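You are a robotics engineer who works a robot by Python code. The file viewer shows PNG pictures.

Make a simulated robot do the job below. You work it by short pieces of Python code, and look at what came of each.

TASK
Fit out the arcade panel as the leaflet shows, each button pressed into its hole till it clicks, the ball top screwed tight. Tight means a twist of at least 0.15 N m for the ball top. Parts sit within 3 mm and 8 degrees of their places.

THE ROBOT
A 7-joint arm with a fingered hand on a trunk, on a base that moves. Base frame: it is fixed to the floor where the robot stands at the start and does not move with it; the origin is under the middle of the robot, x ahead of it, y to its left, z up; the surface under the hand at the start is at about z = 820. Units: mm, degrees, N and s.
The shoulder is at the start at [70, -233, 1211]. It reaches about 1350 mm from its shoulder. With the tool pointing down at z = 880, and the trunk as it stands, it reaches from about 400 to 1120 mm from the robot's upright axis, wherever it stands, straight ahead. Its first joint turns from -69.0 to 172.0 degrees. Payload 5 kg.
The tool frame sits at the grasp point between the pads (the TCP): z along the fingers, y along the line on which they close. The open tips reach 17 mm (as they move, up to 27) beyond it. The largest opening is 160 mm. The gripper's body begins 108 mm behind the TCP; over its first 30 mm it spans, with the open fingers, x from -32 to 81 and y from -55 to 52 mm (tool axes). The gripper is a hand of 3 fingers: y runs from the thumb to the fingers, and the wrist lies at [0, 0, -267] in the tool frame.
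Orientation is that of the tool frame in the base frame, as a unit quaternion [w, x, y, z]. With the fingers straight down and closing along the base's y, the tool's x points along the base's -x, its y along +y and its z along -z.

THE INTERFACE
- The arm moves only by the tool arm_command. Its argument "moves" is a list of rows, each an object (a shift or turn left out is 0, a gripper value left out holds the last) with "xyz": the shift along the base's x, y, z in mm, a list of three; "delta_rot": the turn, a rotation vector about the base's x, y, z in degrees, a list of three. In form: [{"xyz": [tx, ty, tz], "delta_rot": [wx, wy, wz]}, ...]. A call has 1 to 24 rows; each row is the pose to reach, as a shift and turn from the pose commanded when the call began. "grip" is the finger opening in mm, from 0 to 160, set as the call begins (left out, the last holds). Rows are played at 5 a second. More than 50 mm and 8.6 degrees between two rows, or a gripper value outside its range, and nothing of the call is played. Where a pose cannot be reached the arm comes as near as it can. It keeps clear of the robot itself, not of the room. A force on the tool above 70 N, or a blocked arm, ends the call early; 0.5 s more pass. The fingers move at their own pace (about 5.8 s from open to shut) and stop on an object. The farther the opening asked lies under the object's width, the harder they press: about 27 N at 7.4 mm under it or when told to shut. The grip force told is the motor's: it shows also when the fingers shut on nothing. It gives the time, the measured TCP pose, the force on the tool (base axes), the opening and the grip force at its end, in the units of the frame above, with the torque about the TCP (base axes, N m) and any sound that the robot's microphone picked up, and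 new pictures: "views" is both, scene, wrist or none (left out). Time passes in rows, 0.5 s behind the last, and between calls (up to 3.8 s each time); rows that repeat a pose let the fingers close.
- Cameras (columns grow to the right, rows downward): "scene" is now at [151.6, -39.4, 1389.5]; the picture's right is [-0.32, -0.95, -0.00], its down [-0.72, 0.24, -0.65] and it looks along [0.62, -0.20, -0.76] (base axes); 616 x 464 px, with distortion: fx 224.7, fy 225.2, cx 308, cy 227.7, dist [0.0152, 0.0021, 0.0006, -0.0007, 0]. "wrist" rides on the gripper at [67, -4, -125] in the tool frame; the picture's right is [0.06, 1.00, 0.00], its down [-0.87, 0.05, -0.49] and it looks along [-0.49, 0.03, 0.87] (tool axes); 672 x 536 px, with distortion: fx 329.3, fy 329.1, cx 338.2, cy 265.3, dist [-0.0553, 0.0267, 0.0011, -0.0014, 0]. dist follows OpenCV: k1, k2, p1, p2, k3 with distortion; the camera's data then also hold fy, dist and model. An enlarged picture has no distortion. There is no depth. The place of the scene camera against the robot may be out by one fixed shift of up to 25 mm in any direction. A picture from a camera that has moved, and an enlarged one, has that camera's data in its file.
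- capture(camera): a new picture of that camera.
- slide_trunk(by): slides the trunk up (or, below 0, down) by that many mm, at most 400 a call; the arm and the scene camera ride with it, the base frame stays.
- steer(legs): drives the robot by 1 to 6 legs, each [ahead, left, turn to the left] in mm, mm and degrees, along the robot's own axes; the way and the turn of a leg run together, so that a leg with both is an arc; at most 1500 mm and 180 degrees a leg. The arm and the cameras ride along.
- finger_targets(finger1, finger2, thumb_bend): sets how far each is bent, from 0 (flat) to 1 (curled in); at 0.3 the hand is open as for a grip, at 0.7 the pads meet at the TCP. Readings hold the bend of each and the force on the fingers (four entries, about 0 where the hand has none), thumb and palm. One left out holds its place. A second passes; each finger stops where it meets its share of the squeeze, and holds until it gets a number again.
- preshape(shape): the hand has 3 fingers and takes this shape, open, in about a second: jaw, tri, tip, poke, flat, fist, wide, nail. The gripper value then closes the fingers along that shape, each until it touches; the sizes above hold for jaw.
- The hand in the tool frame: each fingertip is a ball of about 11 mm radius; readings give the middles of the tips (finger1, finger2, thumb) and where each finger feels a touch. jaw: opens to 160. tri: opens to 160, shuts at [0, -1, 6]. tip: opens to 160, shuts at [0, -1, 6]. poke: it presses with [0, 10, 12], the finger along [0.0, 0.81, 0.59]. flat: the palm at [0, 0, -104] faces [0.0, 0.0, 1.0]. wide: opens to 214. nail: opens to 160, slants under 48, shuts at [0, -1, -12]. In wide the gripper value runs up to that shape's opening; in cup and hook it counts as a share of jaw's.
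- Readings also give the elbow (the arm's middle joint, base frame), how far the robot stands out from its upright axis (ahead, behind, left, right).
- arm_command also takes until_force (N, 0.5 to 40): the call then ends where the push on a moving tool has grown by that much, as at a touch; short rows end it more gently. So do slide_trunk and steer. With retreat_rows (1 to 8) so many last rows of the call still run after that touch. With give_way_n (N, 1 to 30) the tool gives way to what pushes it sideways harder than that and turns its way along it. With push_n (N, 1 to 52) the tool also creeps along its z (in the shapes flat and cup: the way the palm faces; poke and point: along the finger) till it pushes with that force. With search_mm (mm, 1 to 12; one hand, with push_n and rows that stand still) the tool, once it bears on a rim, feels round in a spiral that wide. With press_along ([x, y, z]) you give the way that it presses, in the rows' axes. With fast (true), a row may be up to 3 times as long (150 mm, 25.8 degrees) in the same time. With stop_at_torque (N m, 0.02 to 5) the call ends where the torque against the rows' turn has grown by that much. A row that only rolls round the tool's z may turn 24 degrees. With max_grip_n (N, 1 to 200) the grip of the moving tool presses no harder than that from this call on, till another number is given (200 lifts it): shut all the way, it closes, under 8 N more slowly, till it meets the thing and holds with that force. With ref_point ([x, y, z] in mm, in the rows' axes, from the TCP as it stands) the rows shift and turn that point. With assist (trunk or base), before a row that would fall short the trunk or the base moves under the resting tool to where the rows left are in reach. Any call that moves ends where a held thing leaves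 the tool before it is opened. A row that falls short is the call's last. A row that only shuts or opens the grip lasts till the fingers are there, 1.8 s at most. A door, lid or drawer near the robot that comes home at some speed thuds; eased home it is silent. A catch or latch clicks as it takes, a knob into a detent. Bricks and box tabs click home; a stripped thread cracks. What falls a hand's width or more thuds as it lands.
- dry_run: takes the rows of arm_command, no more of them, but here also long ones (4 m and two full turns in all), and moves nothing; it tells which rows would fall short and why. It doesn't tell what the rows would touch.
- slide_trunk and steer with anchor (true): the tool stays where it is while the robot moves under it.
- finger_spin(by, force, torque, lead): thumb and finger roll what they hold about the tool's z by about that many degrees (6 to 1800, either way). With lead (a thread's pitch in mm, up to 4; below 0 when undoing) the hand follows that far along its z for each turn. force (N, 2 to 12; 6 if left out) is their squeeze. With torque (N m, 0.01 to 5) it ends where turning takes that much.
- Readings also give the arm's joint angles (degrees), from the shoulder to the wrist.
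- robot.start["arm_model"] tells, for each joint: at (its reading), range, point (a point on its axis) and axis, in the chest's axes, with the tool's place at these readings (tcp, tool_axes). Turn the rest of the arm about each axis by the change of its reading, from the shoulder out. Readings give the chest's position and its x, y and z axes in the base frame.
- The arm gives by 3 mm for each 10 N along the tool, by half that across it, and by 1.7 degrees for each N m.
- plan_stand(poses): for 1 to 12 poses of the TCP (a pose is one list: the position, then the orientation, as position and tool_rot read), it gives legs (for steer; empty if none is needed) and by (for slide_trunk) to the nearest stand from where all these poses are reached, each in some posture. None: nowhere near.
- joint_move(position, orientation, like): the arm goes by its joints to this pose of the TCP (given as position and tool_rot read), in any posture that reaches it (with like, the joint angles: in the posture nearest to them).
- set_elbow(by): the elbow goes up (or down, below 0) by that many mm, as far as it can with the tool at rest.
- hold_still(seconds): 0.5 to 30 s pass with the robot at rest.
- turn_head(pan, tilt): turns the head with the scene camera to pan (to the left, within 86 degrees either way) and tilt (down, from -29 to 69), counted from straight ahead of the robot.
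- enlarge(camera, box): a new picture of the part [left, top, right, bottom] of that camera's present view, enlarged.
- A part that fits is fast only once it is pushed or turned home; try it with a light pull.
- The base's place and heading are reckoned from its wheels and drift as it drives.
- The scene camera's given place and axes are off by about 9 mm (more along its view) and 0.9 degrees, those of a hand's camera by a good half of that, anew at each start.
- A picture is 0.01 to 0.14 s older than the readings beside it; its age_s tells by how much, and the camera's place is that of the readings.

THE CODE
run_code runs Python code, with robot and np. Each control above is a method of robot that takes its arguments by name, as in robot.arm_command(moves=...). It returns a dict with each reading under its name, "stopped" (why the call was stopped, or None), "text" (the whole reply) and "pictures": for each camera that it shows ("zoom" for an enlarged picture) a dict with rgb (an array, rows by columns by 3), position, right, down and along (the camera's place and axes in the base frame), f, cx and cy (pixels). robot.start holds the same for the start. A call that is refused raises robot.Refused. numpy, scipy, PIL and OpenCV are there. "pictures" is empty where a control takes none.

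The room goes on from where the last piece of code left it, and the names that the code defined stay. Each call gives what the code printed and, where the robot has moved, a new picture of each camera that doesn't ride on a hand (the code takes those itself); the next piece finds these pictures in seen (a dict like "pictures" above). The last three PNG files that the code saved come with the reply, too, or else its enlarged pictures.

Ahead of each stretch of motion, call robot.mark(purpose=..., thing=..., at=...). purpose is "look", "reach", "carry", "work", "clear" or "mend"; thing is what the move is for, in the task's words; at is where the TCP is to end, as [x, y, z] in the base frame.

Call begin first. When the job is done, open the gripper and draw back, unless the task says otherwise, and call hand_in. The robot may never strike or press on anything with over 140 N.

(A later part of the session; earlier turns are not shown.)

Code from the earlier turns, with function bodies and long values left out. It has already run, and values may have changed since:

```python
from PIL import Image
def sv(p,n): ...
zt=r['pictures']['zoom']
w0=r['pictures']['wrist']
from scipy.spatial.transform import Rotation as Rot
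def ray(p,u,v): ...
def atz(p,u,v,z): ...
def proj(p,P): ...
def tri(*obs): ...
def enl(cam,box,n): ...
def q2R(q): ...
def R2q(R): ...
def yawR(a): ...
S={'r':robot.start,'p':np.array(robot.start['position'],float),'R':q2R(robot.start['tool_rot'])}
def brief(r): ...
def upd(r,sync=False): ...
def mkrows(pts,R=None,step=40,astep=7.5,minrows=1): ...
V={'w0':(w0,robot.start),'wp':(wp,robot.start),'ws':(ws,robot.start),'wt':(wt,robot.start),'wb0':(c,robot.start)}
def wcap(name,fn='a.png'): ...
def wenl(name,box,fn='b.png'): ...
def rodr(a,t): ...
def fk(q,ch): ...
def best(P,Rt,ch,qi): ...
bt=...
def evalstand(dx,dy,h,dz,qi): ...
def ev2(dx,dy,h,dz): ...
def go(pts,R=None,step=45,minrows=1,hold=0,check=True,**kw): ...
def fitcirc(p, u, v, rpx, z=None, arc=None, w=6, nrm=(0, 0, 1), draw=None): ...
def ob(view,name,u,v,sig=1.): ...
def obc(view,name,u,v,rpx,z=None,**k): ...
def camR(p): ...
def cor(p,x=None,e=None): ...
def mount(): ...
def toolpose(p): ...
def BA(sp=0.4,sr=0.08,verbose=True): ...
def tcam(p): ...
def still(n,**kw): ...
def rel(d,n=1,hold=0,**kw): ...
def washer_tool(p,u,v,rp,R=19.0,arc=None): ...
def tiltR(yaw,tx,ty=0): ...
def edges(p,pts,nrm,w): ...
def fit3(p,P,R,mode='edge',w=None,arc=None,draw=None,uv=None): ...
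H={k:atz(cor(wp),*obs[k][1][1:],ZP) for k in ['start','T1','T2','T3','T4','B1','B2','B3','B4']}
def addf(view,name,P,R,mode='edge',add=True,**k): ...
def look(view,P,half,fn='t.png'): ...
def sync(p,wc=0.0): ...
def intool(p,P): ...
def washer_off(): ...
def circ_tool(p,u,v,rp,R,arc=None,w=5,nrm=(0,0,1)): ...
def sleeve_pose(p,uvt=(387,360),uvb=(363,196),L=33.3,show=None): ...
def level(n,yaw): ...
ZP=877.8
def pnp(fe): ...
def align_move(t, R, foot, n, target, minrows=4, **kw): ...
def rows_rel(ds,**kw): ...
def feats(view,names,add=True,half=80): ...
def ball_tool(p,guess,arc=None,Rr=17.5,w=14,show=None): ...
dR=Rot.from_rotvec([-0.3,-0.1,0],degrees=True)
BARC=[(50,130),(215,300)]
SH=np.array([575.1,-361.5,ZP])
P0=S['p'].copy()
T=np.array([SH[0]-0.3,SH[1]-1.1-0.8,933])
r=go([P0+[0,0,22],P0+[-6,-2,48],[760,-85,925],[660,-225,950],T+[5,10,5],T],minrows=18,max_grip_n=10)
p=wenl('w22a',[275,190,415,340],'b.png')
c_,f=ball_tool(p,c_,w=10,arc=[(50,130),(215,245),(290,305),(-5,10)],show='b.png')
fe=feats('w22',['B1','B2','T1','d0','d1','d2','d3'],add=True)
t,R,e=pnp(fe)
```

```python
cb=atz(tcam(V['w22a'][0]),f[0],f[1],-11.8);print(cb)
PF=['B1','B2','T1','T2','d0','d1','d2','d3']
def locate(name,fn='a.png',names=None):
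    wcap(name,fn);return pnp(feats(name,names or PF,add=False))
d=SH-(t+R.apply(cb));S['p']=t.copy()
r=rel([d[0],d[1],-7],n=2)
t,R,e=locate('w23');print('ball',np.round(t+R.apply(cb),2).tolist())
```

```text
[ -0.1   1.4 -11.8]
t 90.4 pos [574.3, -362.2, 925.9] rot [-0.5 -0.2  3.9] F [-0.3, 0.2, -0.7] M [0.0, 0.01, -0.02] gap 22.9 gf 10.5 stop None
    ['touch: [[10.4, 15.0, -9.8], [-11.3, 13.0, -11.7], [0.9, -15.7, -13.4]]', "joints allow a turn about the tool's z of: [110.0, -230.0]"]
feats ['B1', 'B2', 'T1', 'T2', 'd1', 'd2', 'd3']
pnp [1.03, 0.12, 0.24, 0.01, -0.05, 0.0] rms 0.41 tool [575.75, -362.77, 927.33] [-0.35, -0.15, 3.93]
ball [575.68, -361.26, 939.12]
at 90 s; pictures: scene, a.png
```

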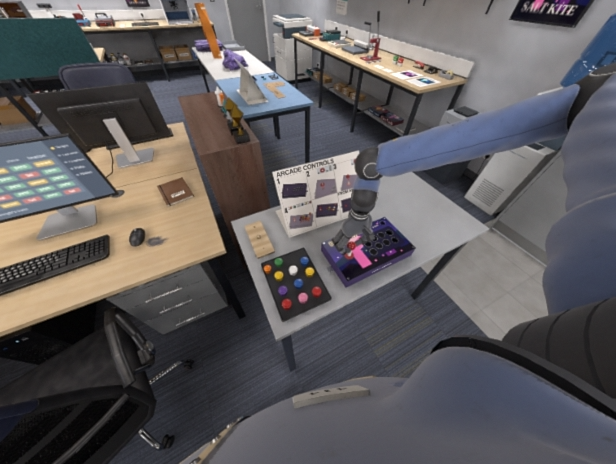

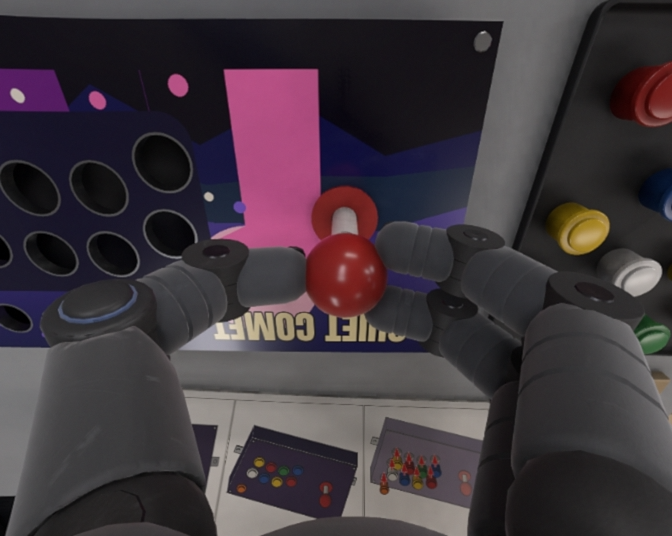

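```python
S['p']=t.copy()
r=rows_rel([[-.55,-.25,z] for z in (-1,-2.5,-4,-5.5,-7,-8.5,-10,-12)],until_force=3);print(r['finger forces'])
t,R,e=locate('w24')
def ball_now(t,R,show='b.png',arc=[(50,130),(215,245),(290,305),(-5,10)],guess=None):
    p=wenl('wb',[275,190,415,340],show)
    c_,f=ball_tool(p,cb if guess is None else guess,w=12,arc=arc,Rr=17.35,show=show);B=t+R.apply(c_);print('ball tool',c_,f,'base',np.round(B,2).tolist());return c_,B
ball_now(t,R)
```

```text
t 92.3 pos [575.4, -362.9, 918.7] rot [-0.2 -0.1  4. ] F [-1.3, 1.3, -0.3] M [0.01, -0.01, -0.01] gap 22.9 gf 10.2 stop stopped in row 7: the force on the tool changed by as much as was asked; the commanded pose now lies on the row's line, as far along as the tool got
    ['touch: [[10.9, 15.1, -10.1], [-11.1, 13.4, -12.2], [1.5, -15.7, -12.9]]', "joints allow a turn about the tool's z of: [120.0, -230.0]", "stopped in row 7: the force on the tool changed by as much as was asked; the commanded pose now lies on the row's line, as far along as the tool got"]
[5.6, 3.7, 0.0, 0.0, 8.8, 0.0]
feats ['B1', 'B2', 'T1', 'T2', 'd1', 'd2', 'd3']
pnp [1.13, -0.63, 0.41, -0.02, 0.04, 0.15] rms 0.75 tool [575.44, -362.84, 919.23] [-0.29, -0.18, 3.91]
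ball tool [  0.    1.3 -11.7] [334.08, 304.6, 128.72, 0.22] base [575.3, -361.49, 930.9]
at 92 s; pictures: scene, a.png, b.png
```

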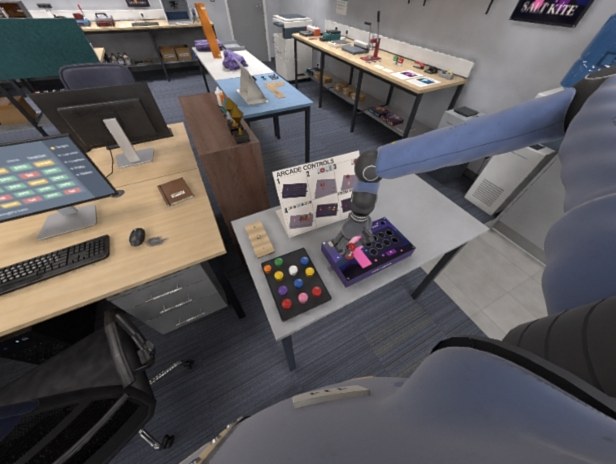

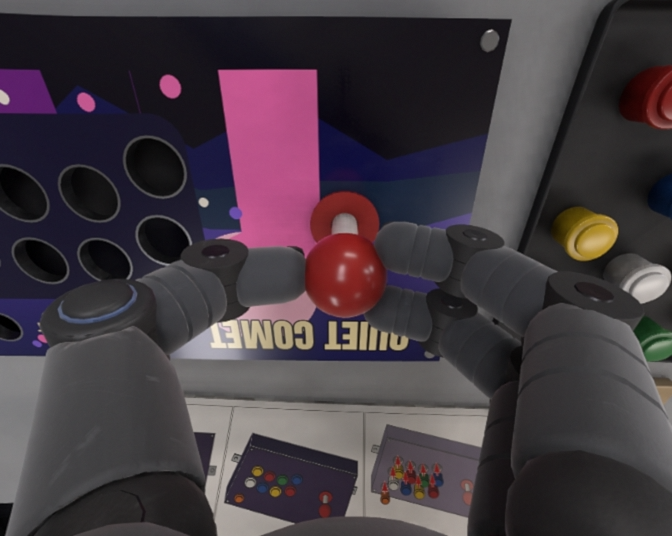

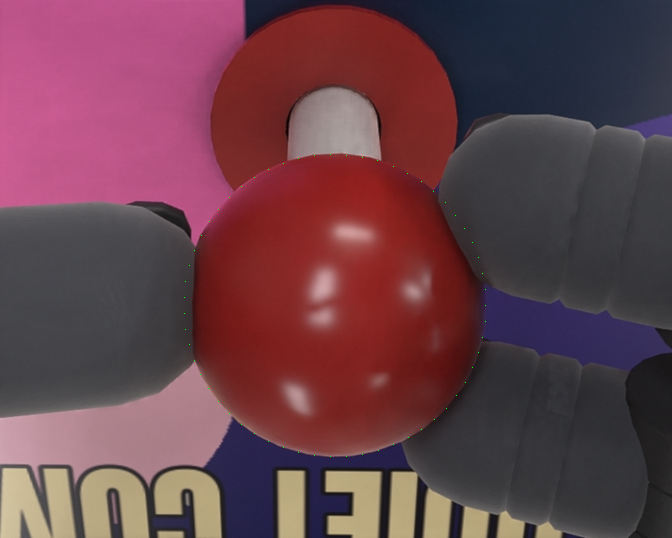

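```python
robot.mark(purpose='work',thing='ball top',at=[575.3,-362.8,915])
r=upd(robot.finger_spin(by=360,lead=1.0,torque=0.1,force=8),sync=True);print(r['text'])
S['R']=q2R(r['tool_rot'])
t,R,e=locate('w25');ball_now(t,R)
```

```text
t 115.8 pos [573.8, -361.3, 918.2] rot [-0.2  0.1  3.8] F [-0.2, 1.6, 0.3] M [0.01, -0.02, 0.02] gap 31.5 gf 0.0 stop None
    ['mean force: [0.26, 0.22, 0.39]', 'fingers rolled: 360.0', 'strokes: 4']
t: 115.8
position: [573.8, -361.3, 918.2]
tool_rot: [-0.001, -0.033, 0.999, -0.002]
force: [-0.2, 1.6, 0.3]
mean force: [0.26, 0.22, 0.39]
moment: [0.01, -0.02, 0.02]
finger_gap: 31.5
grasp_force: 0.0
shape: nail
bend: [0.67, 0.67, 0.52]
finger forces: [0.0, 0.0, 0.0, 0.1, 0.1, 0.0]
fingertips: [[15.2, 26.1, -11.5], [-14.5, 25.7, -11.8], [-0.2, -28.9, -12.8]]
joint angles: [66.7, 61.8, -84.8, 120.0, -82.1, -17.6, 52.9]
elbow: [343.5, -708.9, 1347.6]
trunk travel left (down, up): [-852.0, 88.0]
robot x, y, heading: [-3.0, 1.4, -0.0]
stands out: [673.0, 280.0, 280.0, 803.0]
chest position: [5.9, -6.5, 1462.2]
chest axes: [[1.0, 0.0, -0.0035], [0.0001, 1.0, 0.0051], [0.0035, -0.0051, 1.0]]
head pan, tilt: [-18.5, 49.0]
fingers rolled: 360.0
strokes: 4
feats ['B1', 'B2', 'T1', 'T2', 'd1', 'd3']
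pnp [1.57, 0.39, 0.86, 0.03, -0.03, 0.06] rms 0.66 tool [574.01, -362.11, 918.63] [-0.15, -0.1, 3.72]
ball tool [ -1.    0.4 -11.4] [326.38, 310.51, 128.02, 0.26] base [574.93, -361.57, 930.02]
at 116 s; pictures: scene, a.png, b.png
```

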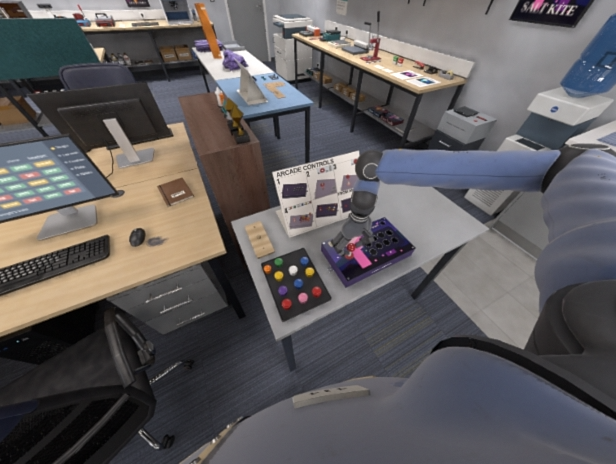

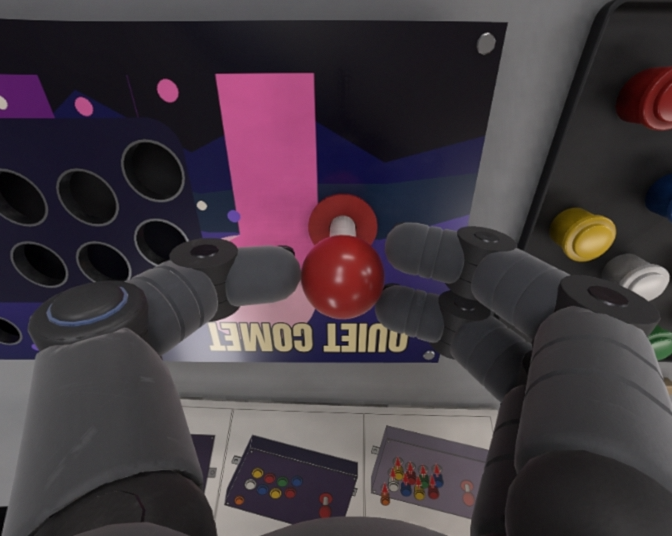

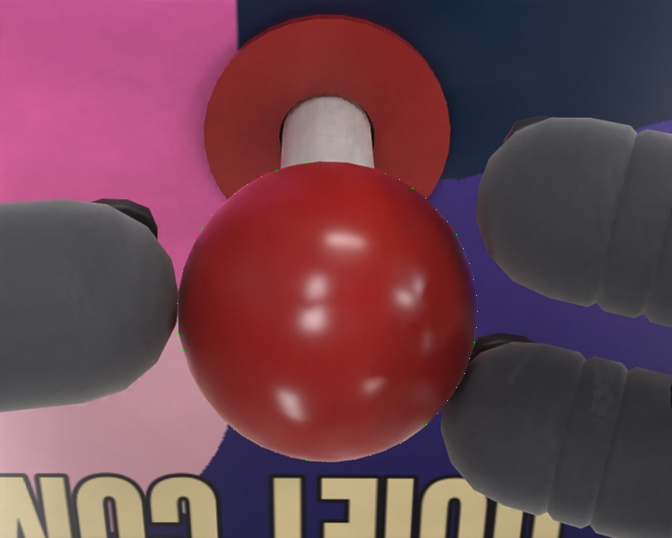

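```python
r=upd(robot.finger_spin(by=1620,lead=1.0,torque=0.22,force=10),sync=True);print(r['joint angles'],r['elbow'])
S['R']=q2R(r['tool_rot'])
t,R,e=locate('w26');ball_now(t,R)
```

```text
t 179.1 pos [573.5, -361.0, 915.8] rot [   0.7    1.1 -111.8] F [0.6, -0.1, 0.2] M [-0.02, -0.03, -0.02] gap 31.8 gf 0.0 stop None
    ['mean force: [0.18, 0.14, 0.22]', 'fingers rolled: 617.0', 'strokes: 11']
[60.3, 61.9, -76.7, 119.5, -84.3, -18.0, 166.7] [332.9, -711.7, 1321.3]
feats ['B1', 'B2', 'T1', 'T2', 'd1', 'd3']
pnp [0.45, 2.58, 0.92, -0.02, -0.01, 0.06] rms 0.49 tool [575.51, -360.98, 915.24] [0.61, 1.05, -111.74]
ball tool [ -0.6   0.1 -12.8] [322.93, 313.35, 129.46, 0.21] base [575.39, -361.75, 928.01]
at 179 s; pictures: scene, a.png, b.png
```

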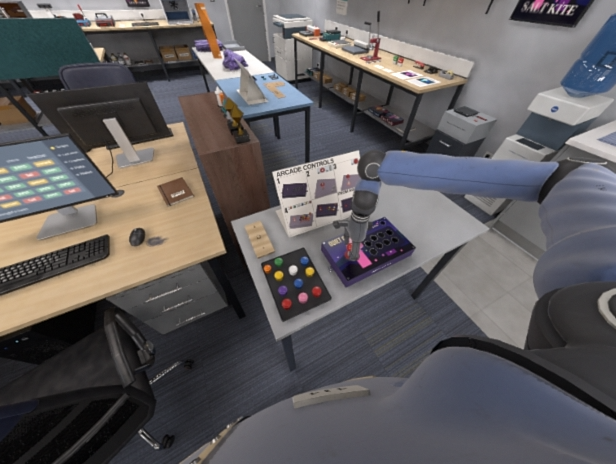

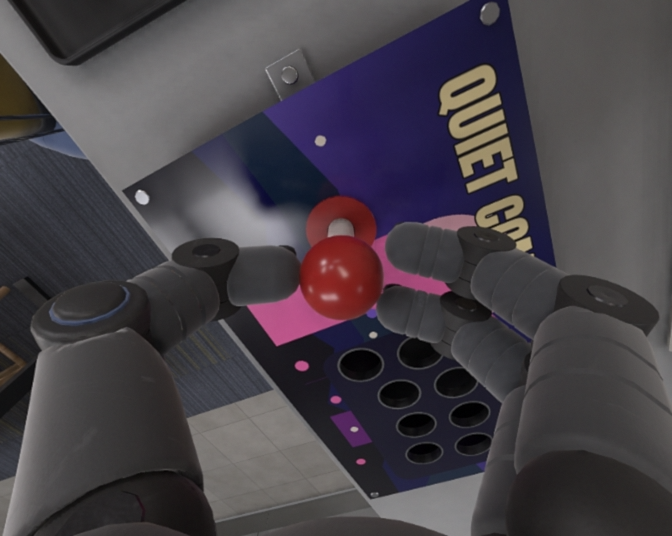

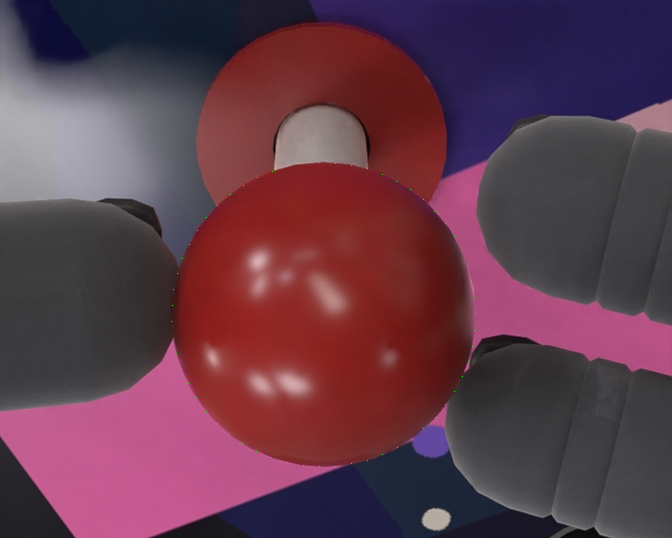

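```python
print('tool z',R.apply([0,0,1])*57.3)
r=upd(robot.set_elbow(by=200),sync=True);print(r['joint angles'],r['elbow'],r['finger forces'])
t,R,e=locate('w27');c_,B=ball_now(t,R);print('tool z',R.apply([0,0,1])*57.3)
```

```text
tool z [ -0.1   1.  -57.3]
t 182.4 pos [572.5, -362.4, 915.2] rot [   0.7    1.2 -111.8] F [0.7, -1.1, 0.2] M [-0.01, 0.01, 0.01] gap 31.9 gf 0.1 stop None
[104.4, 54.8, -136.6, 121.4, -54.7, -9.7, 171.8] [410.2, -677.7, 1521.3] [0.0, 0.0, 0.0, 0.1, 0.1, 0.1]
feats ['B1', 'B2', 'T1', 'T2', 'd1', 'd3']
pnp [0.74, 3.33, 0.57, 0.09, -0.06, 0.21] rms 7.98 tool [574.61, -360.44, 915.96] [0.89, 1.23, -111.65]
ball tool [ -1.2   0.9 -12.6] [329.35, 317.03, 128.93, 0.29] base [575.02, -362.15, 928.49]
tool z [  0.    1.3 -57.3]
at 182 s; pictures: scene, a.png, b.png
```

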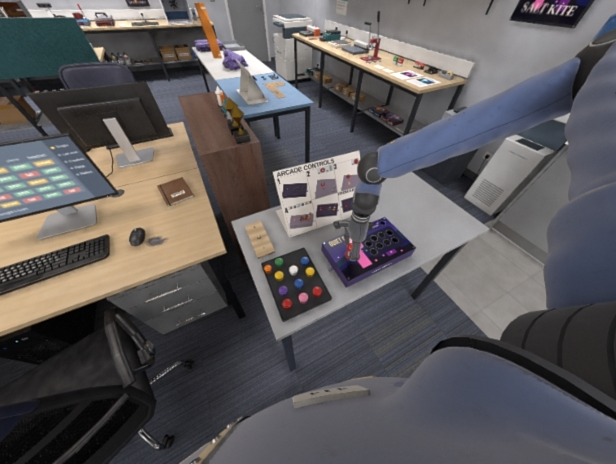

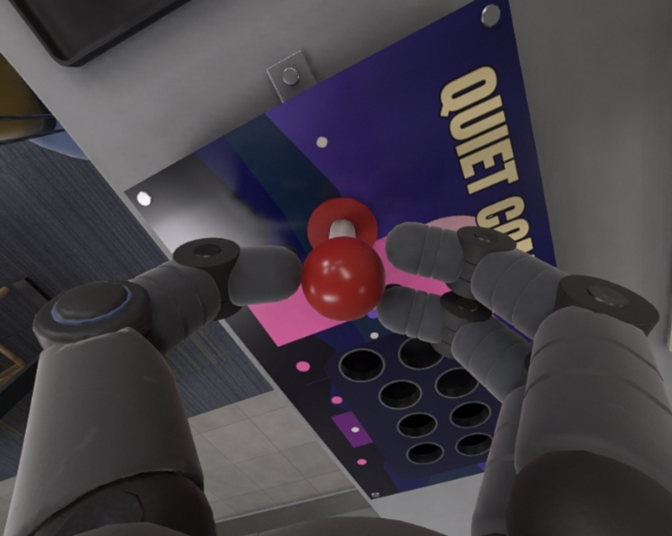

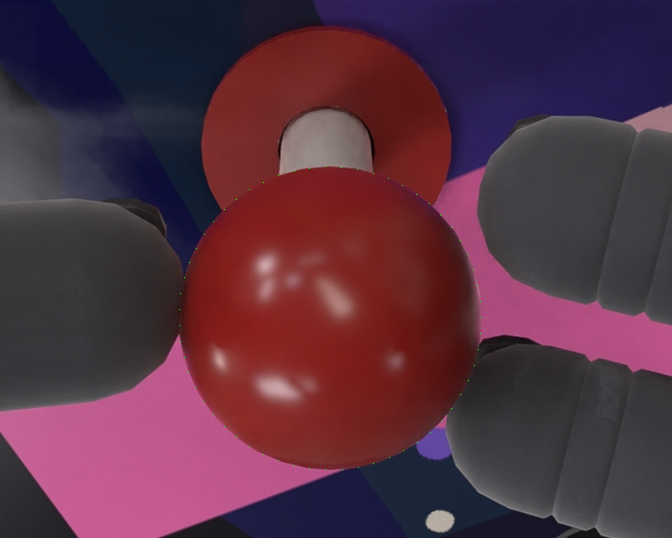

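```python
def yaw_of(R):
    y=R.apply([0,1,0]);return np.degrees(np.arctan2(-y[0],y[1]))
def spin(by,step=22,d=(0,0,0),dz=0,lev=False,**kw):
    R0=S['R'];y0=yaw_of(R0);a=[np.sign(by)*min(6,abs(by),step)]
    n=int(np.ceil((abs(by)-abs(a[0]))/step));a+=list(np.linspace(a[0],by,n+1)[1:])
    Rs=[yawR(y0+x) if lev else R0*Rot.from_euler('z',-x,degrees=True) for x in a]
    rows=[{'xyz':[float(v) for v in np.array(d,float)+[0,0,dz*x/by]],'delta_rot':[float(v) for v in (Rr*R0.inv()).as_rotvec(degrees=True)]} for x,Rr in zip(a,Rs)]
    tx=robot.dry_run(moves=rows)['text']
    if 'would fall short' in tx: raise RuntimeError(tx)
    r=robot.arm_command(moves=rows,**kw);S['p']=S['p']+rows[-1]['xyz'];S['R']=Rs[-1]
    if r['stopped']: S['R']=yawR(yaw_of(q2R(r['tool_rot'])))
    upd(r,sync=bool(r['stopped']));print('yaw',round(yaw_of(q2R(r['tool_rot'])),1),r['joint angles'],r['finger forces']);return r
S['R']=q2R(S['r']['tool_rot'])
r=spin(305,lev=True,d=(0,0,-0.5),grip=36,max_grip_n=18)
c_,B=ball_now(np.array(r['position']),q2R(r['tool_rot']))
```

```text
Traceback (most recent call last):
  File "code57", line 14, in <module>
    r=spin(305,lev=True,d=(0,0,-0.5),grip=36,max_grip_n=18)
  File "code57", line 9, in spin
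    if 'would fall short' in tx: raise RuntimeError(tx)
                                 ^^^^^^^^^^^^^^^^^^^^^^
RuntimeError: would fall short: row 10, 11, 12, 13, 14, 15 (row 10: joint 5, 7 at its end (1 is at the shoulder); short by 3.0 mm and 154.0 degrees; another posture of the arm reaches the last pose; with assist the robot looks for a place from which the rows are in reach)
fingertips at the last pose, as now bent (base frame): [[594.0, -384.0, 926.0], [565.0, -391.0, 927.0], [567.0, -334.0, 927.0]]
at 182 s; pictures: scene
```

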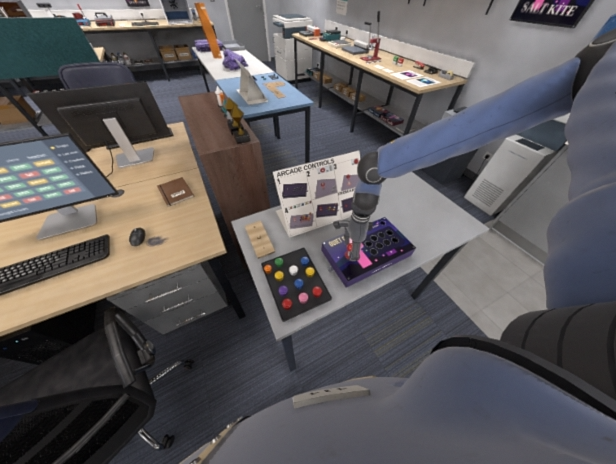

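```python
def unwrap(rv,x):
    n=np.linalg.norm(rv)
    return rv*(1-360/n) if abs(x)>90 and rv[2]*x<0 else rv
def spin(by,step=22,d=(0,0,0),dz=0,lev=False,**kw):
    R0=S['R'];y0=yaw_of(R0);a=[np.sign(by)*min(6,abs(by),step)]
    n=int(np.ceil((abs(by)-abs(a[0]))/step));a+=list(np.linspace(a[0],by,n+1)[1:])
    Rs=[yawR(y0+x) if lev else R0*Rot.from_euler('z',-x,degrees=True) for x in a]
    rows=[{'xyz':[float(v) for v in np.array(d,float)+[0,0,dz*x/by]],'delta_rot':[float(v) for v in unwrap((Rr*R0.inv()).as_rotvec(degrees=True),x)]} for x,Rr in zip(a,Rs)]
    tx=robot.dry_run(moves=rows)['text']
    if 'would fall short' in tx: raise RuntimeError(tx)
    r=robot.arm_command(moves=rows,**kw);S['p']=S['p']+rows[-1]['xyz'];S['R']=Rs[-1]
    if r['stopped']: S['R']=yawR(yaw_of(q2R(r['tool_rot'])))
    upd(r,sync=bool(r['stopped']));print('yaw',round(yaw_of(q2R(r['tool_rot'])),1),'toolz',q2R(r['tool_rot']).apply([0,0,57.3]),r['joint angles'],r['finger forces']);return r
r=spin(305,lev=True,d=(0,0,-0.5),grip=36,max_grip_n=18)
c_,B=ball_now(np.array(r['position']),q2R(r['tool_rot']));print(toolpose(V['wb'][0])[0])
```

```text
t 186.0 pos [573.7, -362.5, 913.7] rot [  -0.5   -0.2 -166.6] F [0.0, 0.0, 0.2] M [-0.01, 0.04, 0.01] gap 34.5 gf 0.1 stop None
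    ["joints allow a turn about the tool's z of: [300.0, -40.0]"]
yaw -166.6 toolz [ -0.3  -0.2 -57.3] [110.5, 49.0, -146.8, 121.8, -48.1, -8.3, -130.6] [0.1, 0.0, 0.0, 0.0, 0.0, 0.0]
ball tool [ -0.9   0.3 -13.8] [324.2, 320.6, 130.05, 0.23] base [572.94, -362.99, 927.48]
[ 574.7 -363.2  914.6]
at 186 s; pictures: scene, b.png
```

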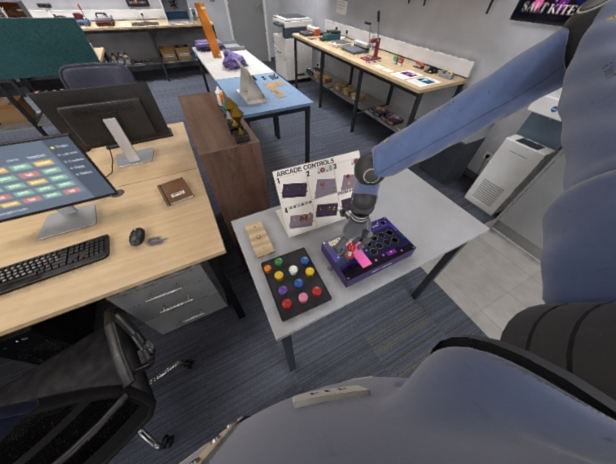

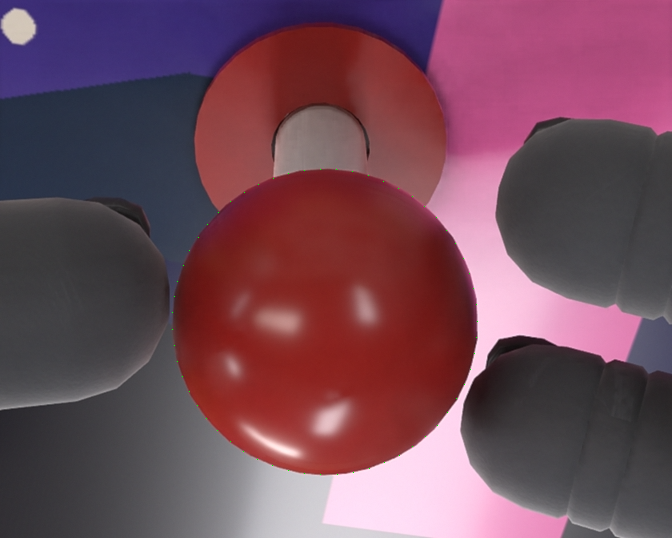

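```python
r=rel([0,0,0.8],grip=0,max_grip_n=10,hold=1);print(r['finger forces'])
r=spin(-280,step=13,dz=-0.8,stop_at_torque=0.12)
c_,B=ball_now(np.array(r['position']),q2R(r['tool_rot']));print(toolpose(V['wb'][0])[0])
```

```text
t 187.7 pos [573.2, -362.1, 914.3] rot [  -0.3   -0.2 -166.9] F [-0.7, 1.1, -0.8] M [-0.02, 0.02, -0.01] gap 23.9 gf 8.5 stop None
    ['touch: [[10.0, 13.9, -11.8], [-10.2, 13.7, -11.7], [-0.3, -16.3, -12.8]]', "joints allow a turn about the tool's z of: [300.0, -40.0]"]
[3.2, 3.2, 0.0, 0.0, 7.7, 0.0]
t 192.8 pos [573.1, -362.0, 913.8] rot [  0.    0.3 -86.9] F [1.7, -1.7, 0.2] M [0.02, 0.05, 0.07] gap 23.3 gf 9.6 stop None
    ['touch: [[10.1, 13.8, -12.2], [-10.5, 14.0, -12.6], [-0.3, -16.0, -13.7]]', "joints allow a turn about the tool's z of: [30.0, -320.0]"]
yaw -86.9 toolz [ -0.2   0.2 -57.3] [86.6, 60.4, -111.3, 120.7, -69.7, -13.7, 145.1] [4.6, 5.4, 0.1, 0.0, 8.7, 0.0]
ball tool [ -0.6   0.7 -13.7] [327.16, 318.07, 130.15, 0.43] base [573.83, -362.63, 927.48]
[ 574.7 -361.8  913.7]
at 193 s; pictures: scene, b.png
```

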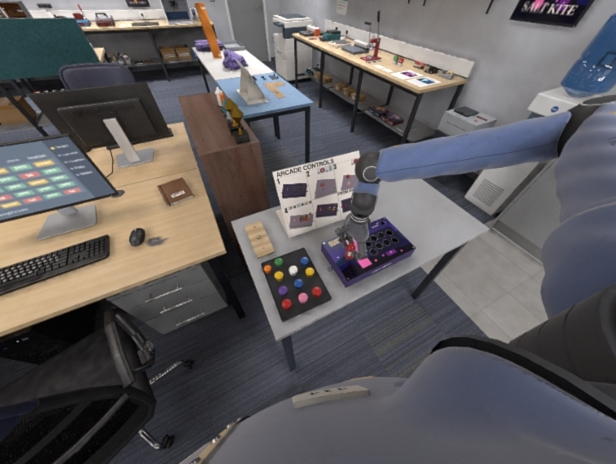

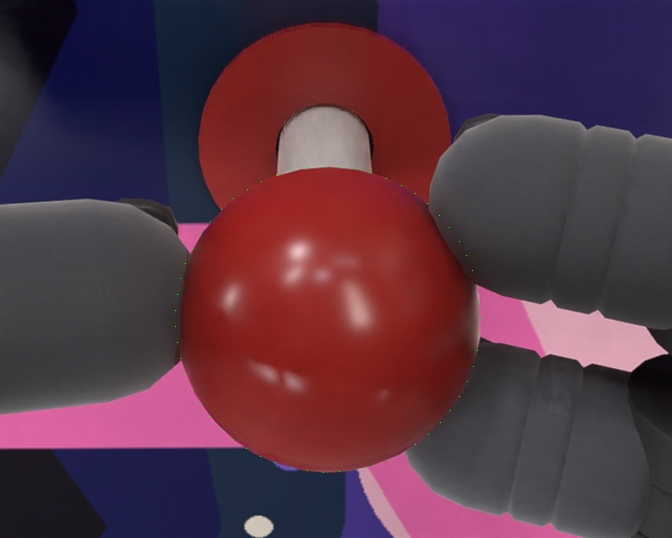

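```python
r=spin(-21,step=3.5,stop_at_torque=0.17,max_grip_n=16)
```

```text
t 194.5 pos [574.8, -362.3, 913.3] rot [   0.1    0.1 -107.4] F [-1.9, -0.8, -0.6] M [-0.02, 0.04, 0.03] gap 22.8 gf 15.8 stop None
    ['touch: [[9.5, 13.8, -11.1], [-9.6, 14.6, -12.3], [-0.1, -16.6, -12.5]]', "joints allow a turn about the tool's z of: [0.0, -340.0]"]
yaw -107.4 toolz [  0.    0.2 -57.3] [85.1, 60.7, -109.3, 120.6, -70.6, -14.1, 165.4] [7.4, 7.9, 0.0, 0.1, 15.8, 0.0]
at 194 s; pictures: scene
```

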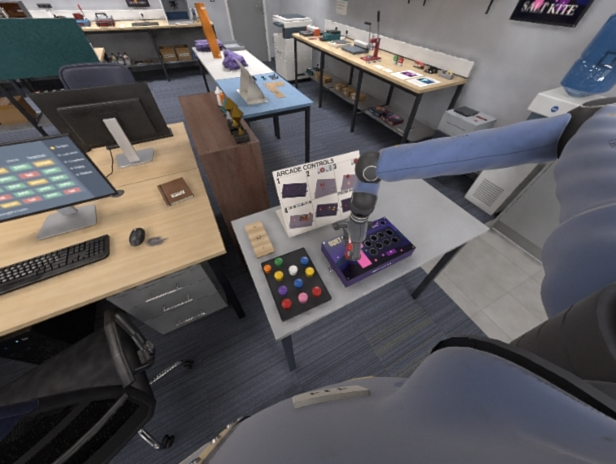

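```python
r=still(1,grip=35)
r=spin(290)
r=rel([0,0,0],grip=0,max_grip_n=11);print(r['finger forces'])
c_,B=ball_now(np.array(r['position']),q2R(r['tool_rot']),show='a.png')
r=spin(-280,step=12,dz=-0.6,stop_at_torque=0.12)
c_,B=ball_now(np.array(r['position']),q2R(r['tool_rot']));print(toolpose(V['wb'][0])[0])
```

```text
t 195.6 pos [575.3, -362.1, 913.8] rot [   0.3    0.  -107.4] F [0.0, 0.5, 0.2] M [0.0, 0.0, 0.0] gap 33.6 gf 0.1 stop None
    ['mean force: [-0.99, -0.34, -0.37]', "joints allow a turn about the tool's z of: [0.0, -340.0]"]
t 198.9 pos [574.3, -359.9, 914.5] rot [  -0.5    0.2 -177.6] F [-1.4, -0.6, -0.8] M [0.02, 0.04, -0.02] gap 33.7 gf 0.1 stop None
    ["joints allow a turn about the tool's z of: [290.0, -50.0]"]
yaw -177.6 toolz [ -0.3   0.1 -57.3] [96.3, 57.3, -125.2, 120.8, -62.4, -11.8, -123.0] [0.1, 0.0, 0.1, 0.0, 0.1, 0.0]
t 200.0 pos [573.9, -360.4, 913.8] rot [  -0.4   -0.2 -177.8] F [0.3, 1.8, -0.6] M [-0.02, 0.01, 0.0] gap 25.0 gf 10.5 stop None
    ['mean force: [0.27, 0.74, 0.1]', 'touch: [[9.5, 15.3, -12.8], [-10.9, 15.0, -11.1], [0.1, -15.6, -13.0]]', "joints allow a turn about the tool's z of: [290.0, -50.0]"]
[3.7, 3.3, 0.1, 0.0, 8.4, 0.0]
ball tool [-2.7  1.7 -8.6] [333.76, 310.65, 124.92, 0.53] base [571.25, -362.14, 922.37]
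t 204.7 pos [573.0, -361.1, 914.6] rot [  0.2   0.  -42.1] F [-2.7, -1.4, 1.6] M [-0.03, -0.02, 0.04] gap 22.1 gf 11.4 stop stopped in row 20: the torque grew by the amount asked; the commanded pose is now the measured one
    ['touch: [[10.5, 12.9, -11.7], [-10.6, 13.9, -12.3], [-0.2, -15.8, -13.5]]', "joints allow a turn about the tool's z of: [70.0, -270.0]", 'stopped in row 20: the torque grew by the amount asked; the commanded pose is now the measured one']
yaw -42.1 toolz [  0.1   0.2 -57.3] [86.5, 60.6, -111.2, 120.6, -69.4, -13.9, 99.9] [5.4, 4.5, 0.1, 0.0, 10.4, 0.0]
ball tool [ -1.    0.8 -12.4] [328.95, 314.5, 128.9, 0.23] base [574.26, -361.15, 926.97]
[ 573.  -361.3  914.1]
at 205 s; pictures: scene, a.png, b.png
```

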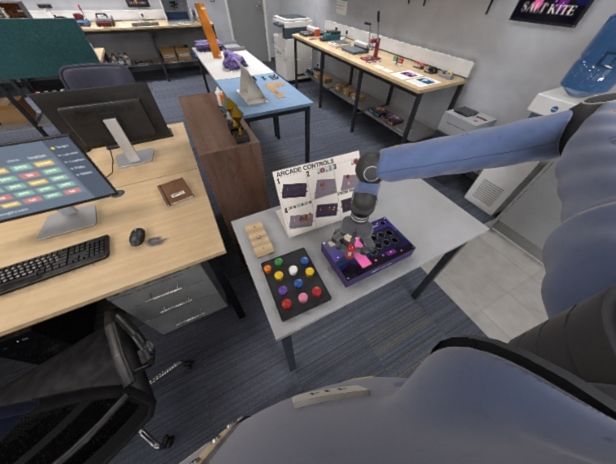

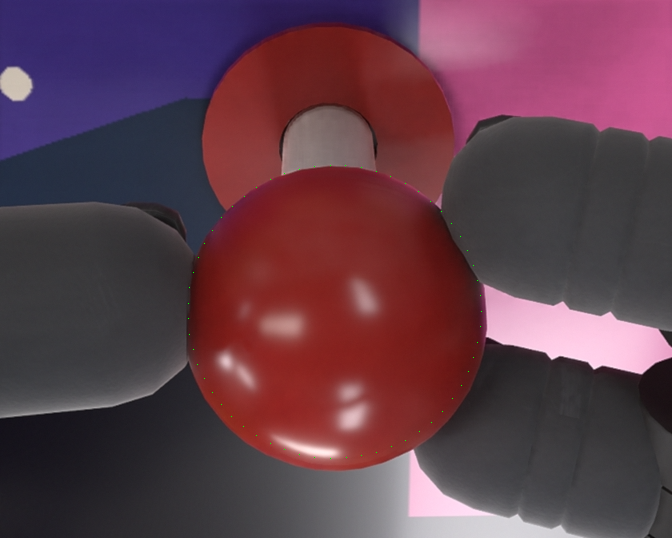

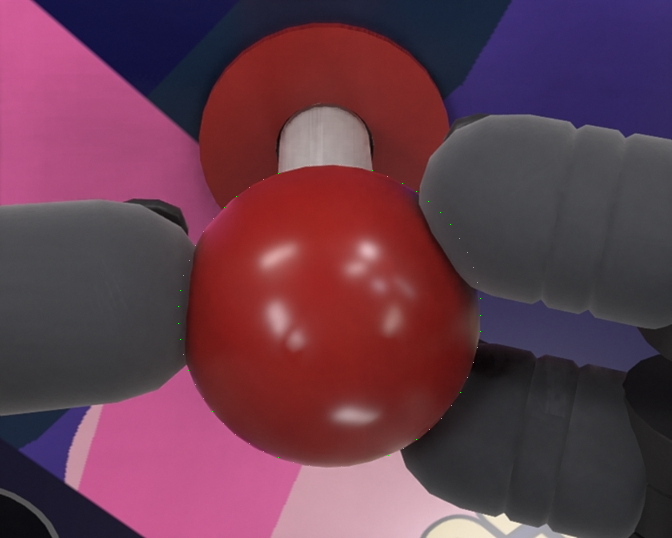

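```python
r=spin(-36,step=2,stop_at_torque=0.21,max_grip_n=22)
print(r['text'])
```

```text
t 206.0 pos [572.6, -361.4, 914.4] rot [  0.2   0.4 -46.8] F [-1.2, -0.7, 0.1] M [-0.03, 0.0, 0.13] gap 21.1 gf 22.4 stop stopped in row 4: the torque grew by the amount asked; the commanded pose is now the measured one
    ['touch: [[11.0, 13.8, -12.1], [-10.2, 14.4, -11.6], [0.2, -14.6, -13.5]]', "joints allow a turn about the tool's z of: [70.0, -280.0]", 'stopped in row 4: the torque grew by the amount asked; the commanded pose is now the measured one']
yaw -46.8 toolz [ -0.2   0.3 -57.3] [86.0, 60.7, -110.6, 120.6, -69.8, -13.7, 104.6] [11.4, 9.5, 0.0, 0.0, 20.6, 0.1]
t: 206.0
position: [572.6, -361.4, 914.4]
tool_rot: [-0.003, 0.397, 0.918, 0.002]
force: [-1.2, -0.7, 0.1]
moment: [-0.03, 0.0, 0.13]
finger_gap: 21.1
grasp_force: 22.4
shape: nail
bend: [0.71, 0.71, 0.55]
finger forces: [11.4, 9.5, 0.0, 0.0, 20.6, 0.1]
fingertips: [[14.7, 18.9, -11.8], [-16.1, 20.0, -11.9], [-0.4, -23.6, -12.7]]
touch: [[11.0, 13.8, -12.1], [-10.2, 14.4, -11.6], [0.2, -14.6, -13.5]]
joint angles: [86.0, 60.7, -110.6, 120.6, -69.8, -13.7, 104.6]
elbow: [374.2, -706.6, 1428.2]
joints allow a turn about the tool's z of: [70.0, -280.0]
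trunk travel left (down, up): [-852.0, 88.0]
robot x, y, heading: [-3.0, 1.4, -0.0]
stands out: [667.0, 280.0, 280.0, 804.0]
chest position: [4.3, -7.4, 1460.5]
chest axes: [[1.0, 0.0, -0.0035], [0.0, 1.0, 0.0052], [0.0035, -0.0052, 1.0]]
head pan, tilt: [-18.5, 49.0]
stopped in row 4: the torque grew by the amount asked; the commanded pose is now the measured one
at 206 s; pictures: scene
```

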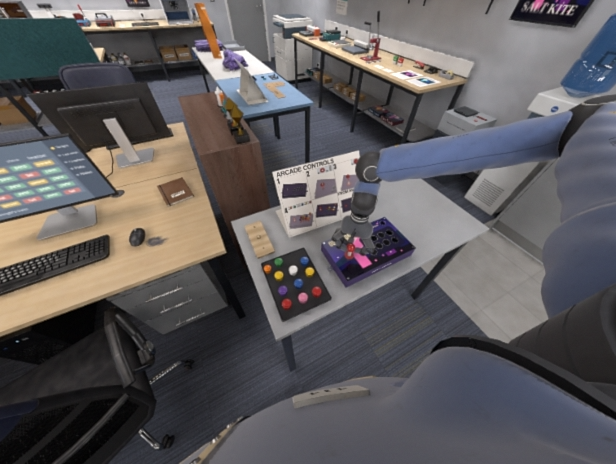

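```python
r=spin(-2.5,step=1.25)
```

```text
t 206.6 pos [572.5, -361.4, 914.5] rot [  0.1   0.5 -48.8] F [-1.7, -1.3, 0.3] M [0.0, -0.02, 0.29] gap 21.0 gf 22.5 stop None
    ['touch: [[10.1, 12.5, -12.1], [-10.9, 13.9, -12.4], [0.0, -15.0, -12.9]]', "joints allow a turn about the tool's z of: [60.0, -280.0]"]
yaw -48.8 toolz [ -0.4   0.3 -57.3] [85.9, 60.7, -110.4, 120.5, -70.0, -13.6, 106.6] [12.2, 9.4, 0.0, 0.0, 20.6, 0.1]
at 207 s; pictures: scene
```

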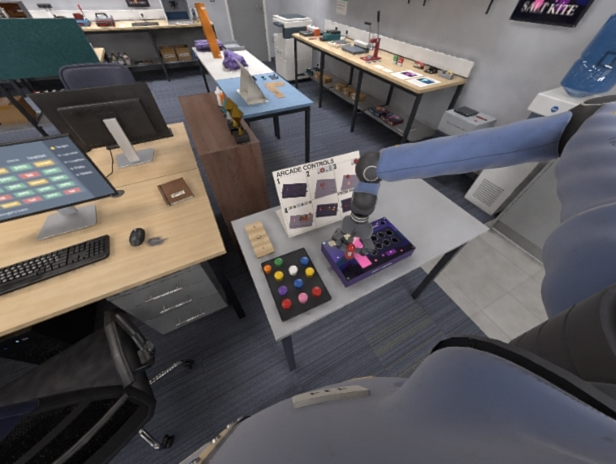

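```python
BT={k:atz(zt,*uv,855)+[-8,-0.7,-5.5] for k,uv in bt.items()}
def atx(p,u,v,x):
    o,d=ray(p,u,v);return o+d*(x-o[0])/d[0]
q=tcam(V['w22'][0]);print('nail f',atx(q,478,236,26),atx(q,597,293,27),'th',atx(q,213,250,13),atx(q,88,303,15))
q=tcam(w0);print('open f',atx(q,572,243,26),atx(q,616,302,27),'th',atx(q,118,244,13),atx(q,92,303,15))
ims=[]
for view,ks in [('w7_b',['red1','yel1','blue2']),('w14t',['red1','yel1','white','green']),('wt',['yel1','blue1','white']),('w2b',['green','orange'])]:
    im=V[view][0]['rgb'].copy()
    for k in ks:
        R_=13.6 if k=='orange' else 16.6
        f,C=fit3(V[view][0],BT[k],R_,arc=[(-70,90)] if view!='w2b' else None,w=10,draw=im);print(view,k,C,f[2:],BT[k])
    ims.append(im)
Image.fromarray(np.vstack([np.hstack(ims[:2]),np.hstack(ims[2:])])).save('a.png')
```

```text
nail f [ 26.   46.6 -21.9] [ 27.   66.1 -56.8] th [ 13.  -47.9 -21.6] [ 15.  -68.3 -59. ]
open f [ 26.   82.2 -21.7] [ 27.   68.5 -60.6] th [ 13.  -82.6 -21.7] [ 15.  -67.3 -58.9]
w7_b red1 [ 485.8 -190.6  849.5] (np.float64(16.09), 0.2) [ 486.2 -189.8  849.5]
w7_b yel1 [ 572.9 -193.7  849.5] (np.float64(16.58), 0.04) [ 572.8 -191.7  849.5]
w7_b blue2 [ 538.7 -136.5  849.5] (np.float64(16.21), 0.19) [ 538.5 -134.9  849.5]
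w14t red1 [ 485.4 -188.7  849.5] (np.float64(16.16), 0.16) [ 486.2 -189.8  849.5]
w14t yel1 [ 572.5 -191.8  849.5] (np.float64(16.58), 0.03) [ 572.8 -191.7  849.5]
w14t white [ 601.5 -132.2  849.5] (np.float64(16.58), 0.01) [ 601.3 -131.5  849.5]
w14t green [657.5 -87.1 849.5] (np.float64(17.64), 0.3) [656.  -85.7 849.5]
wt yel1 [ 570.8 -192.6  849.5] (np.float64(16.53), 0.02) [ 572.8 -191.7  849.5]
wt blue1 [ 625.  -188.5  849.5] (np.float64(16.2), 0.23) [ 625.6 -187.1  849.5]
wt white [ 599.8 -132.7  849.5] (np.float64(16.55), 0.01) [ 601.3 -131.5  849.5]
w2b green [656.8 -86.4 849.5] (np.float64(16.63), 0.21) [656.  -85.7 849.5]
w2b orange [640.1 -36.8 849.5] (np.float64(13.74), 0.21) [639.4 -36.4 849.5]
at 207 s; pictures: a.png
```

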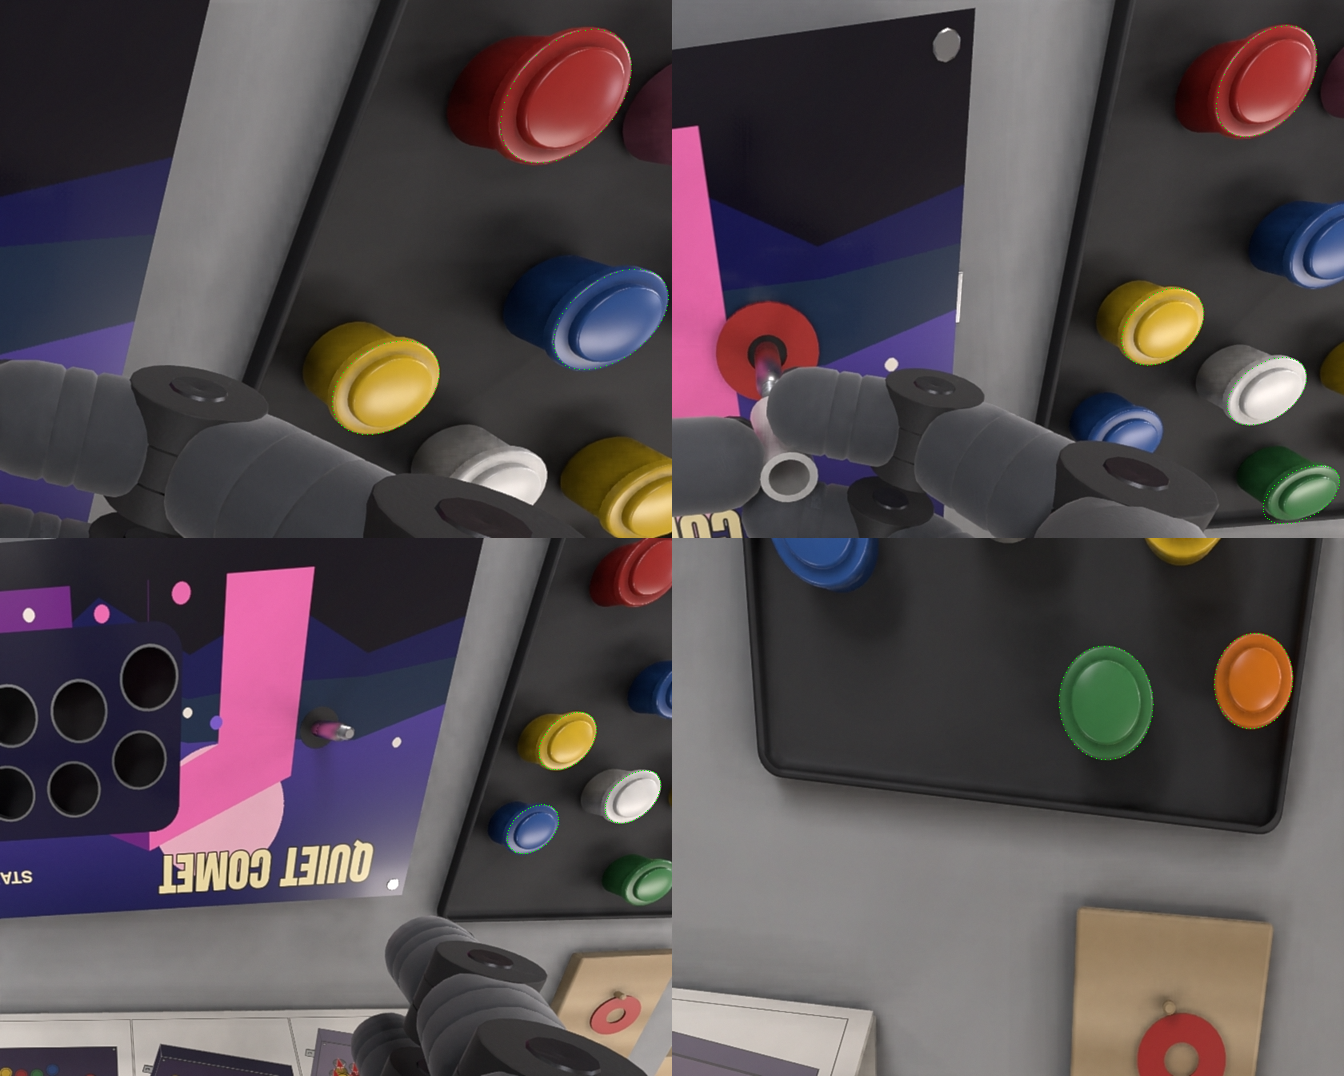

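```python
BT.update(red1=np.array([485.2,-189.6,849.5]),yel1=np.array([572.2,-192.6,849.5]),blue2=np.array([538.2,-135.7,849.5]),white=np.array([601,-132.7,849.5]),blue1=np.array([626,-188.4,849.5]),green=np.array([656.4,-86,849.5]),orange=np.array([639.7,-36.6,849.]))
def handballs(shape,gap):
    g=(gap-23)/2
    if shape=='nail': F=[(21+g,-12,10),(46.6+.9*g,-22,11.5),(66+.6*g,-57,14.5)];T=[(-24.5-g,-13,12),(-48-.9*g,-22,13),(-68-.6*g,-59,16)]
    else: F=[(21+g,6,10),(42+.9*g,-12,11.5),(58+.6*g,-49,14.5)];T=[(-24.5-g,5,12),(-44-.9*g,-13,13),(-59-.6*g,-50,16)]
    out=[]
    for x,C in [(15,F),(-15,F),(0,T)]:
        C=np.array(C+[(np.sign(C[0][0])*40,-105,16)])
        for i in range(3):
            for a in np.linspace(0,1,8): c=C[i]*(1-a)+C[i+1]*a;out.append([x,*c])
    return np.array(out)
def dcyl(P,c,R,ztop):
    dr=np.hypot(*(P[:,:2]-c[:2]).T)-R;dz=P[:,2]-ztop
    return np.where((dr>0)|(dz>0),np.hypot(np.maximum(dr,0),np.maximum(dz,0)),np.maximum(dr,dz))
def clear_pick(k,yaw,left,shape,gap=33):
    hb=handballs(shape,gap-(6 if k=='orange' else 0));zt_=-12.3 if shape=='nail' else 5.7
    P=BT[k]+[0,0,-0.5]+yawR(yaw).apply(hb[:,:3]-[0,1.5,zt_]);d=99
    for j in left:
        if j!=k:
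            s=3 if j=='orange' else 0
            d=min(d,(dcyl(P,BT[j],16.6-s,850.3)-hb[:,3]).min(),(dcyl(P,BT[j],12.3-s,854.5)-hb[:,3]).min())
    return d
def clear_ball(h,yaw,shape,gap=33,off=(0,1.5)):
    hb=handballs(shape,gap);zt_=-12.3 if shape=='nail' else 5.7;d=99
    for z in (892,900,915,930):
        P=np.r_[H[h][:2],z]+yawR(yaw).apply(hb[:,:3]-[off[0],off[1],zt_]);d=min(d,(np.linalg.norm(P-[575,-361.5,927],axis=1)-17.5-hb[:,3]).min())
    return d
ys=list(range(-60,91,10));print(' '*12,ys)
for shape in ('nail','jaw'):
    left=list(BT)
    for k in ['blue1','yel1','red1','white','blue2','green','orange','yel2','red2']:
        print(shape,k.ljust(7),[round(clear_pick(k,y,left,shape)) for y in ys]);left.remove(k)
    for h in ('B1','T1'): print(shape,h.ljust(7),[round(clear_ball(h,y,shape)) for y in ys])
```

```text
[-60, -50, -40, -30, -20, -10, 0, 10, 20, 30, 40, 50, 60, 70, 80, 90]
nail blue1   [-4, 3, 10, 7, 1, -4, -8, -8, -6, -7, -8, -8, -8, -11, -10, -8]
nail yel1    [-1, -6, -7, -3, -4, -7, -5, -6, -6, -2, -6, -7, -3, 2, 8, 12]
nail red1    [0, 2, -2, -6, -10, -10, -8, -8, -10, -10, -7, -3, 3, 8, 13, 17]
nail white   [-2, 2, -2, -4, -8, -8, -6, -7, -8, -8, -3, 2, -4, -7, -7, -5]
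nail blue2   [2, 10, 5, -1, -6, -7, -5, -4, -7, -7, -2, -3, -8, -9, -8, -5]
nail green   [14, 10, 6, 0, -5, -9, -10, -9, -5, -10, -10, -8, -8, -7, -5, -8]
nail orange  [-11, -12, -10, -5, 1, 8, 15, 20, 25, 24, 19, 15, 11, 6, 0, -5]
nail yel2    [5, 13, 21, 28, 33, 34, 29, 24, 19, 14, 8, 1, -4, -7, -7, -2]
nail red2    [-10, -6, -1, 4, -2, -8, -10, -9, -4, 3, 11, 6, -1, -7, -12, -12]
nail B1      [33, 21, 11, 4, 3, 7, 3, 4, 10, 20, 31, 43, 53, 58, 63, 68]
nail T1      [58, 49, 38, 27, 16, 8, 4, 6, 6, 5, 9, 18, 29, 40, 51, 58]
jaw blue1   [-2, 4, 10, 8, 4, 0, -1, -1, 2, 1, -1, -2, -5, -6, -5, -2]
jaw yel1    [4, 3, 3, 5, 5, 2, 3, 2, 3, 6, 3, 2, 3, 6, 10, 15]
jaw red1    [9, 4, 0, -4, -5, -4, -2, -1, -4, -5, -4, -1, 3, 8, 13, 17]
jaw white   [6, 9, 4, 1, -1, 0, 2, 2, -1, -1, 1, 4, 1, 0, 1, 4]
jaw blue2   [5, 11, 8, 4, 2, 1, 4, 4, 2, 1, 3, 0, -2, -3, -1, 2]
jaw green   [15, 10, 6, 1, -3, -4, -5, -2, 1, -3, -5, -4, -2, 2, 3, 0]
jaw orange  [-5, -6, -4, -1, 4, 9, 15, 20, 25, 24, 19, 15, 11, 6, 2, -1]
jaw yel2    [9, 15, 22, 28, 33, 34, 29, 24, 19, 14, 9, 5, 2, 1, 3, 6]
jaw red2    [-6, -4, 0, 4, 3, -1, -2, -1, 2, 7, 13, 7, 1, -4, -7, -9]
jaw B1      [34, 26, 19, 14, 14, 17, 14, 14, 18, 25, 33, 42, 52, 58, 63, 68]
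jaw T1      [57, 48, 39, 30, 23, 17, 15, 17, 17, 15, 18, 24, 32, 41, 50, 58]
at 207 s; pictures: none, as the robot has not moved
```

```python
robot.mark(purpose='clear',thing='ball top',at=[575,-355,985])
r=upd(robot.preshape(shape='jaw'),sync=True);print(r['finger forces'])
S['R']=q2R(r['tool_rot'])
k='blue1';Rk=yawR(-40);G=BT[k]-Rk.apply([0,1.5,5.7])
robot.mark(purpose='reach',thing='blue button',at=[float(x) for x in G])
P0=S['p'].copy()
r=go([P0+[0,0,45],P0+[4,20,78],[612,-235,985],G+[0,-3,85],G+[0,0,40]],Rk,minrows=22,grip=34,max_grip_n=20)
p=wcap('b1','a.png');p=wenl('b1a',[265,165,425,300],'b.png');print(toolpose(p)[0],r['joint angles'],r['fingertips'])
```

```text
t 207.5 pos [573.1, -361.1, 914.8] rot [  0.4   0.4 -49.2] F [0.5, 0.6, -0.2] M [-0.01, 0.01, -0.02] gap 154.0 gf 0.0 stop None
[0.0, 0.0, 0.1, 0.1, 0.0, 0.0]
t 212.3 pos [624.6, -190.0, 893.8] rot [ -0.4  -0.1 -40.3] F [-0.4, -0.1, 0.1] M [-0.02, 0.0, -0.01] gap 32.9 gf 0.0 stop None
    ["joints allow a turn about the tool's z of: [60.0, -290.0]"]
[ 624.9 -189.1  893.2] [87.8, 39.4, -114.6, 114.9, -67.2, -12.6, 113.9] [[15.0, 27.3, 5.7], [-14.8, 27.6, 6.9], [-0.3, -29.1, 5.1]]
at 212 s; pictures: scene, a.png, b.png
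```

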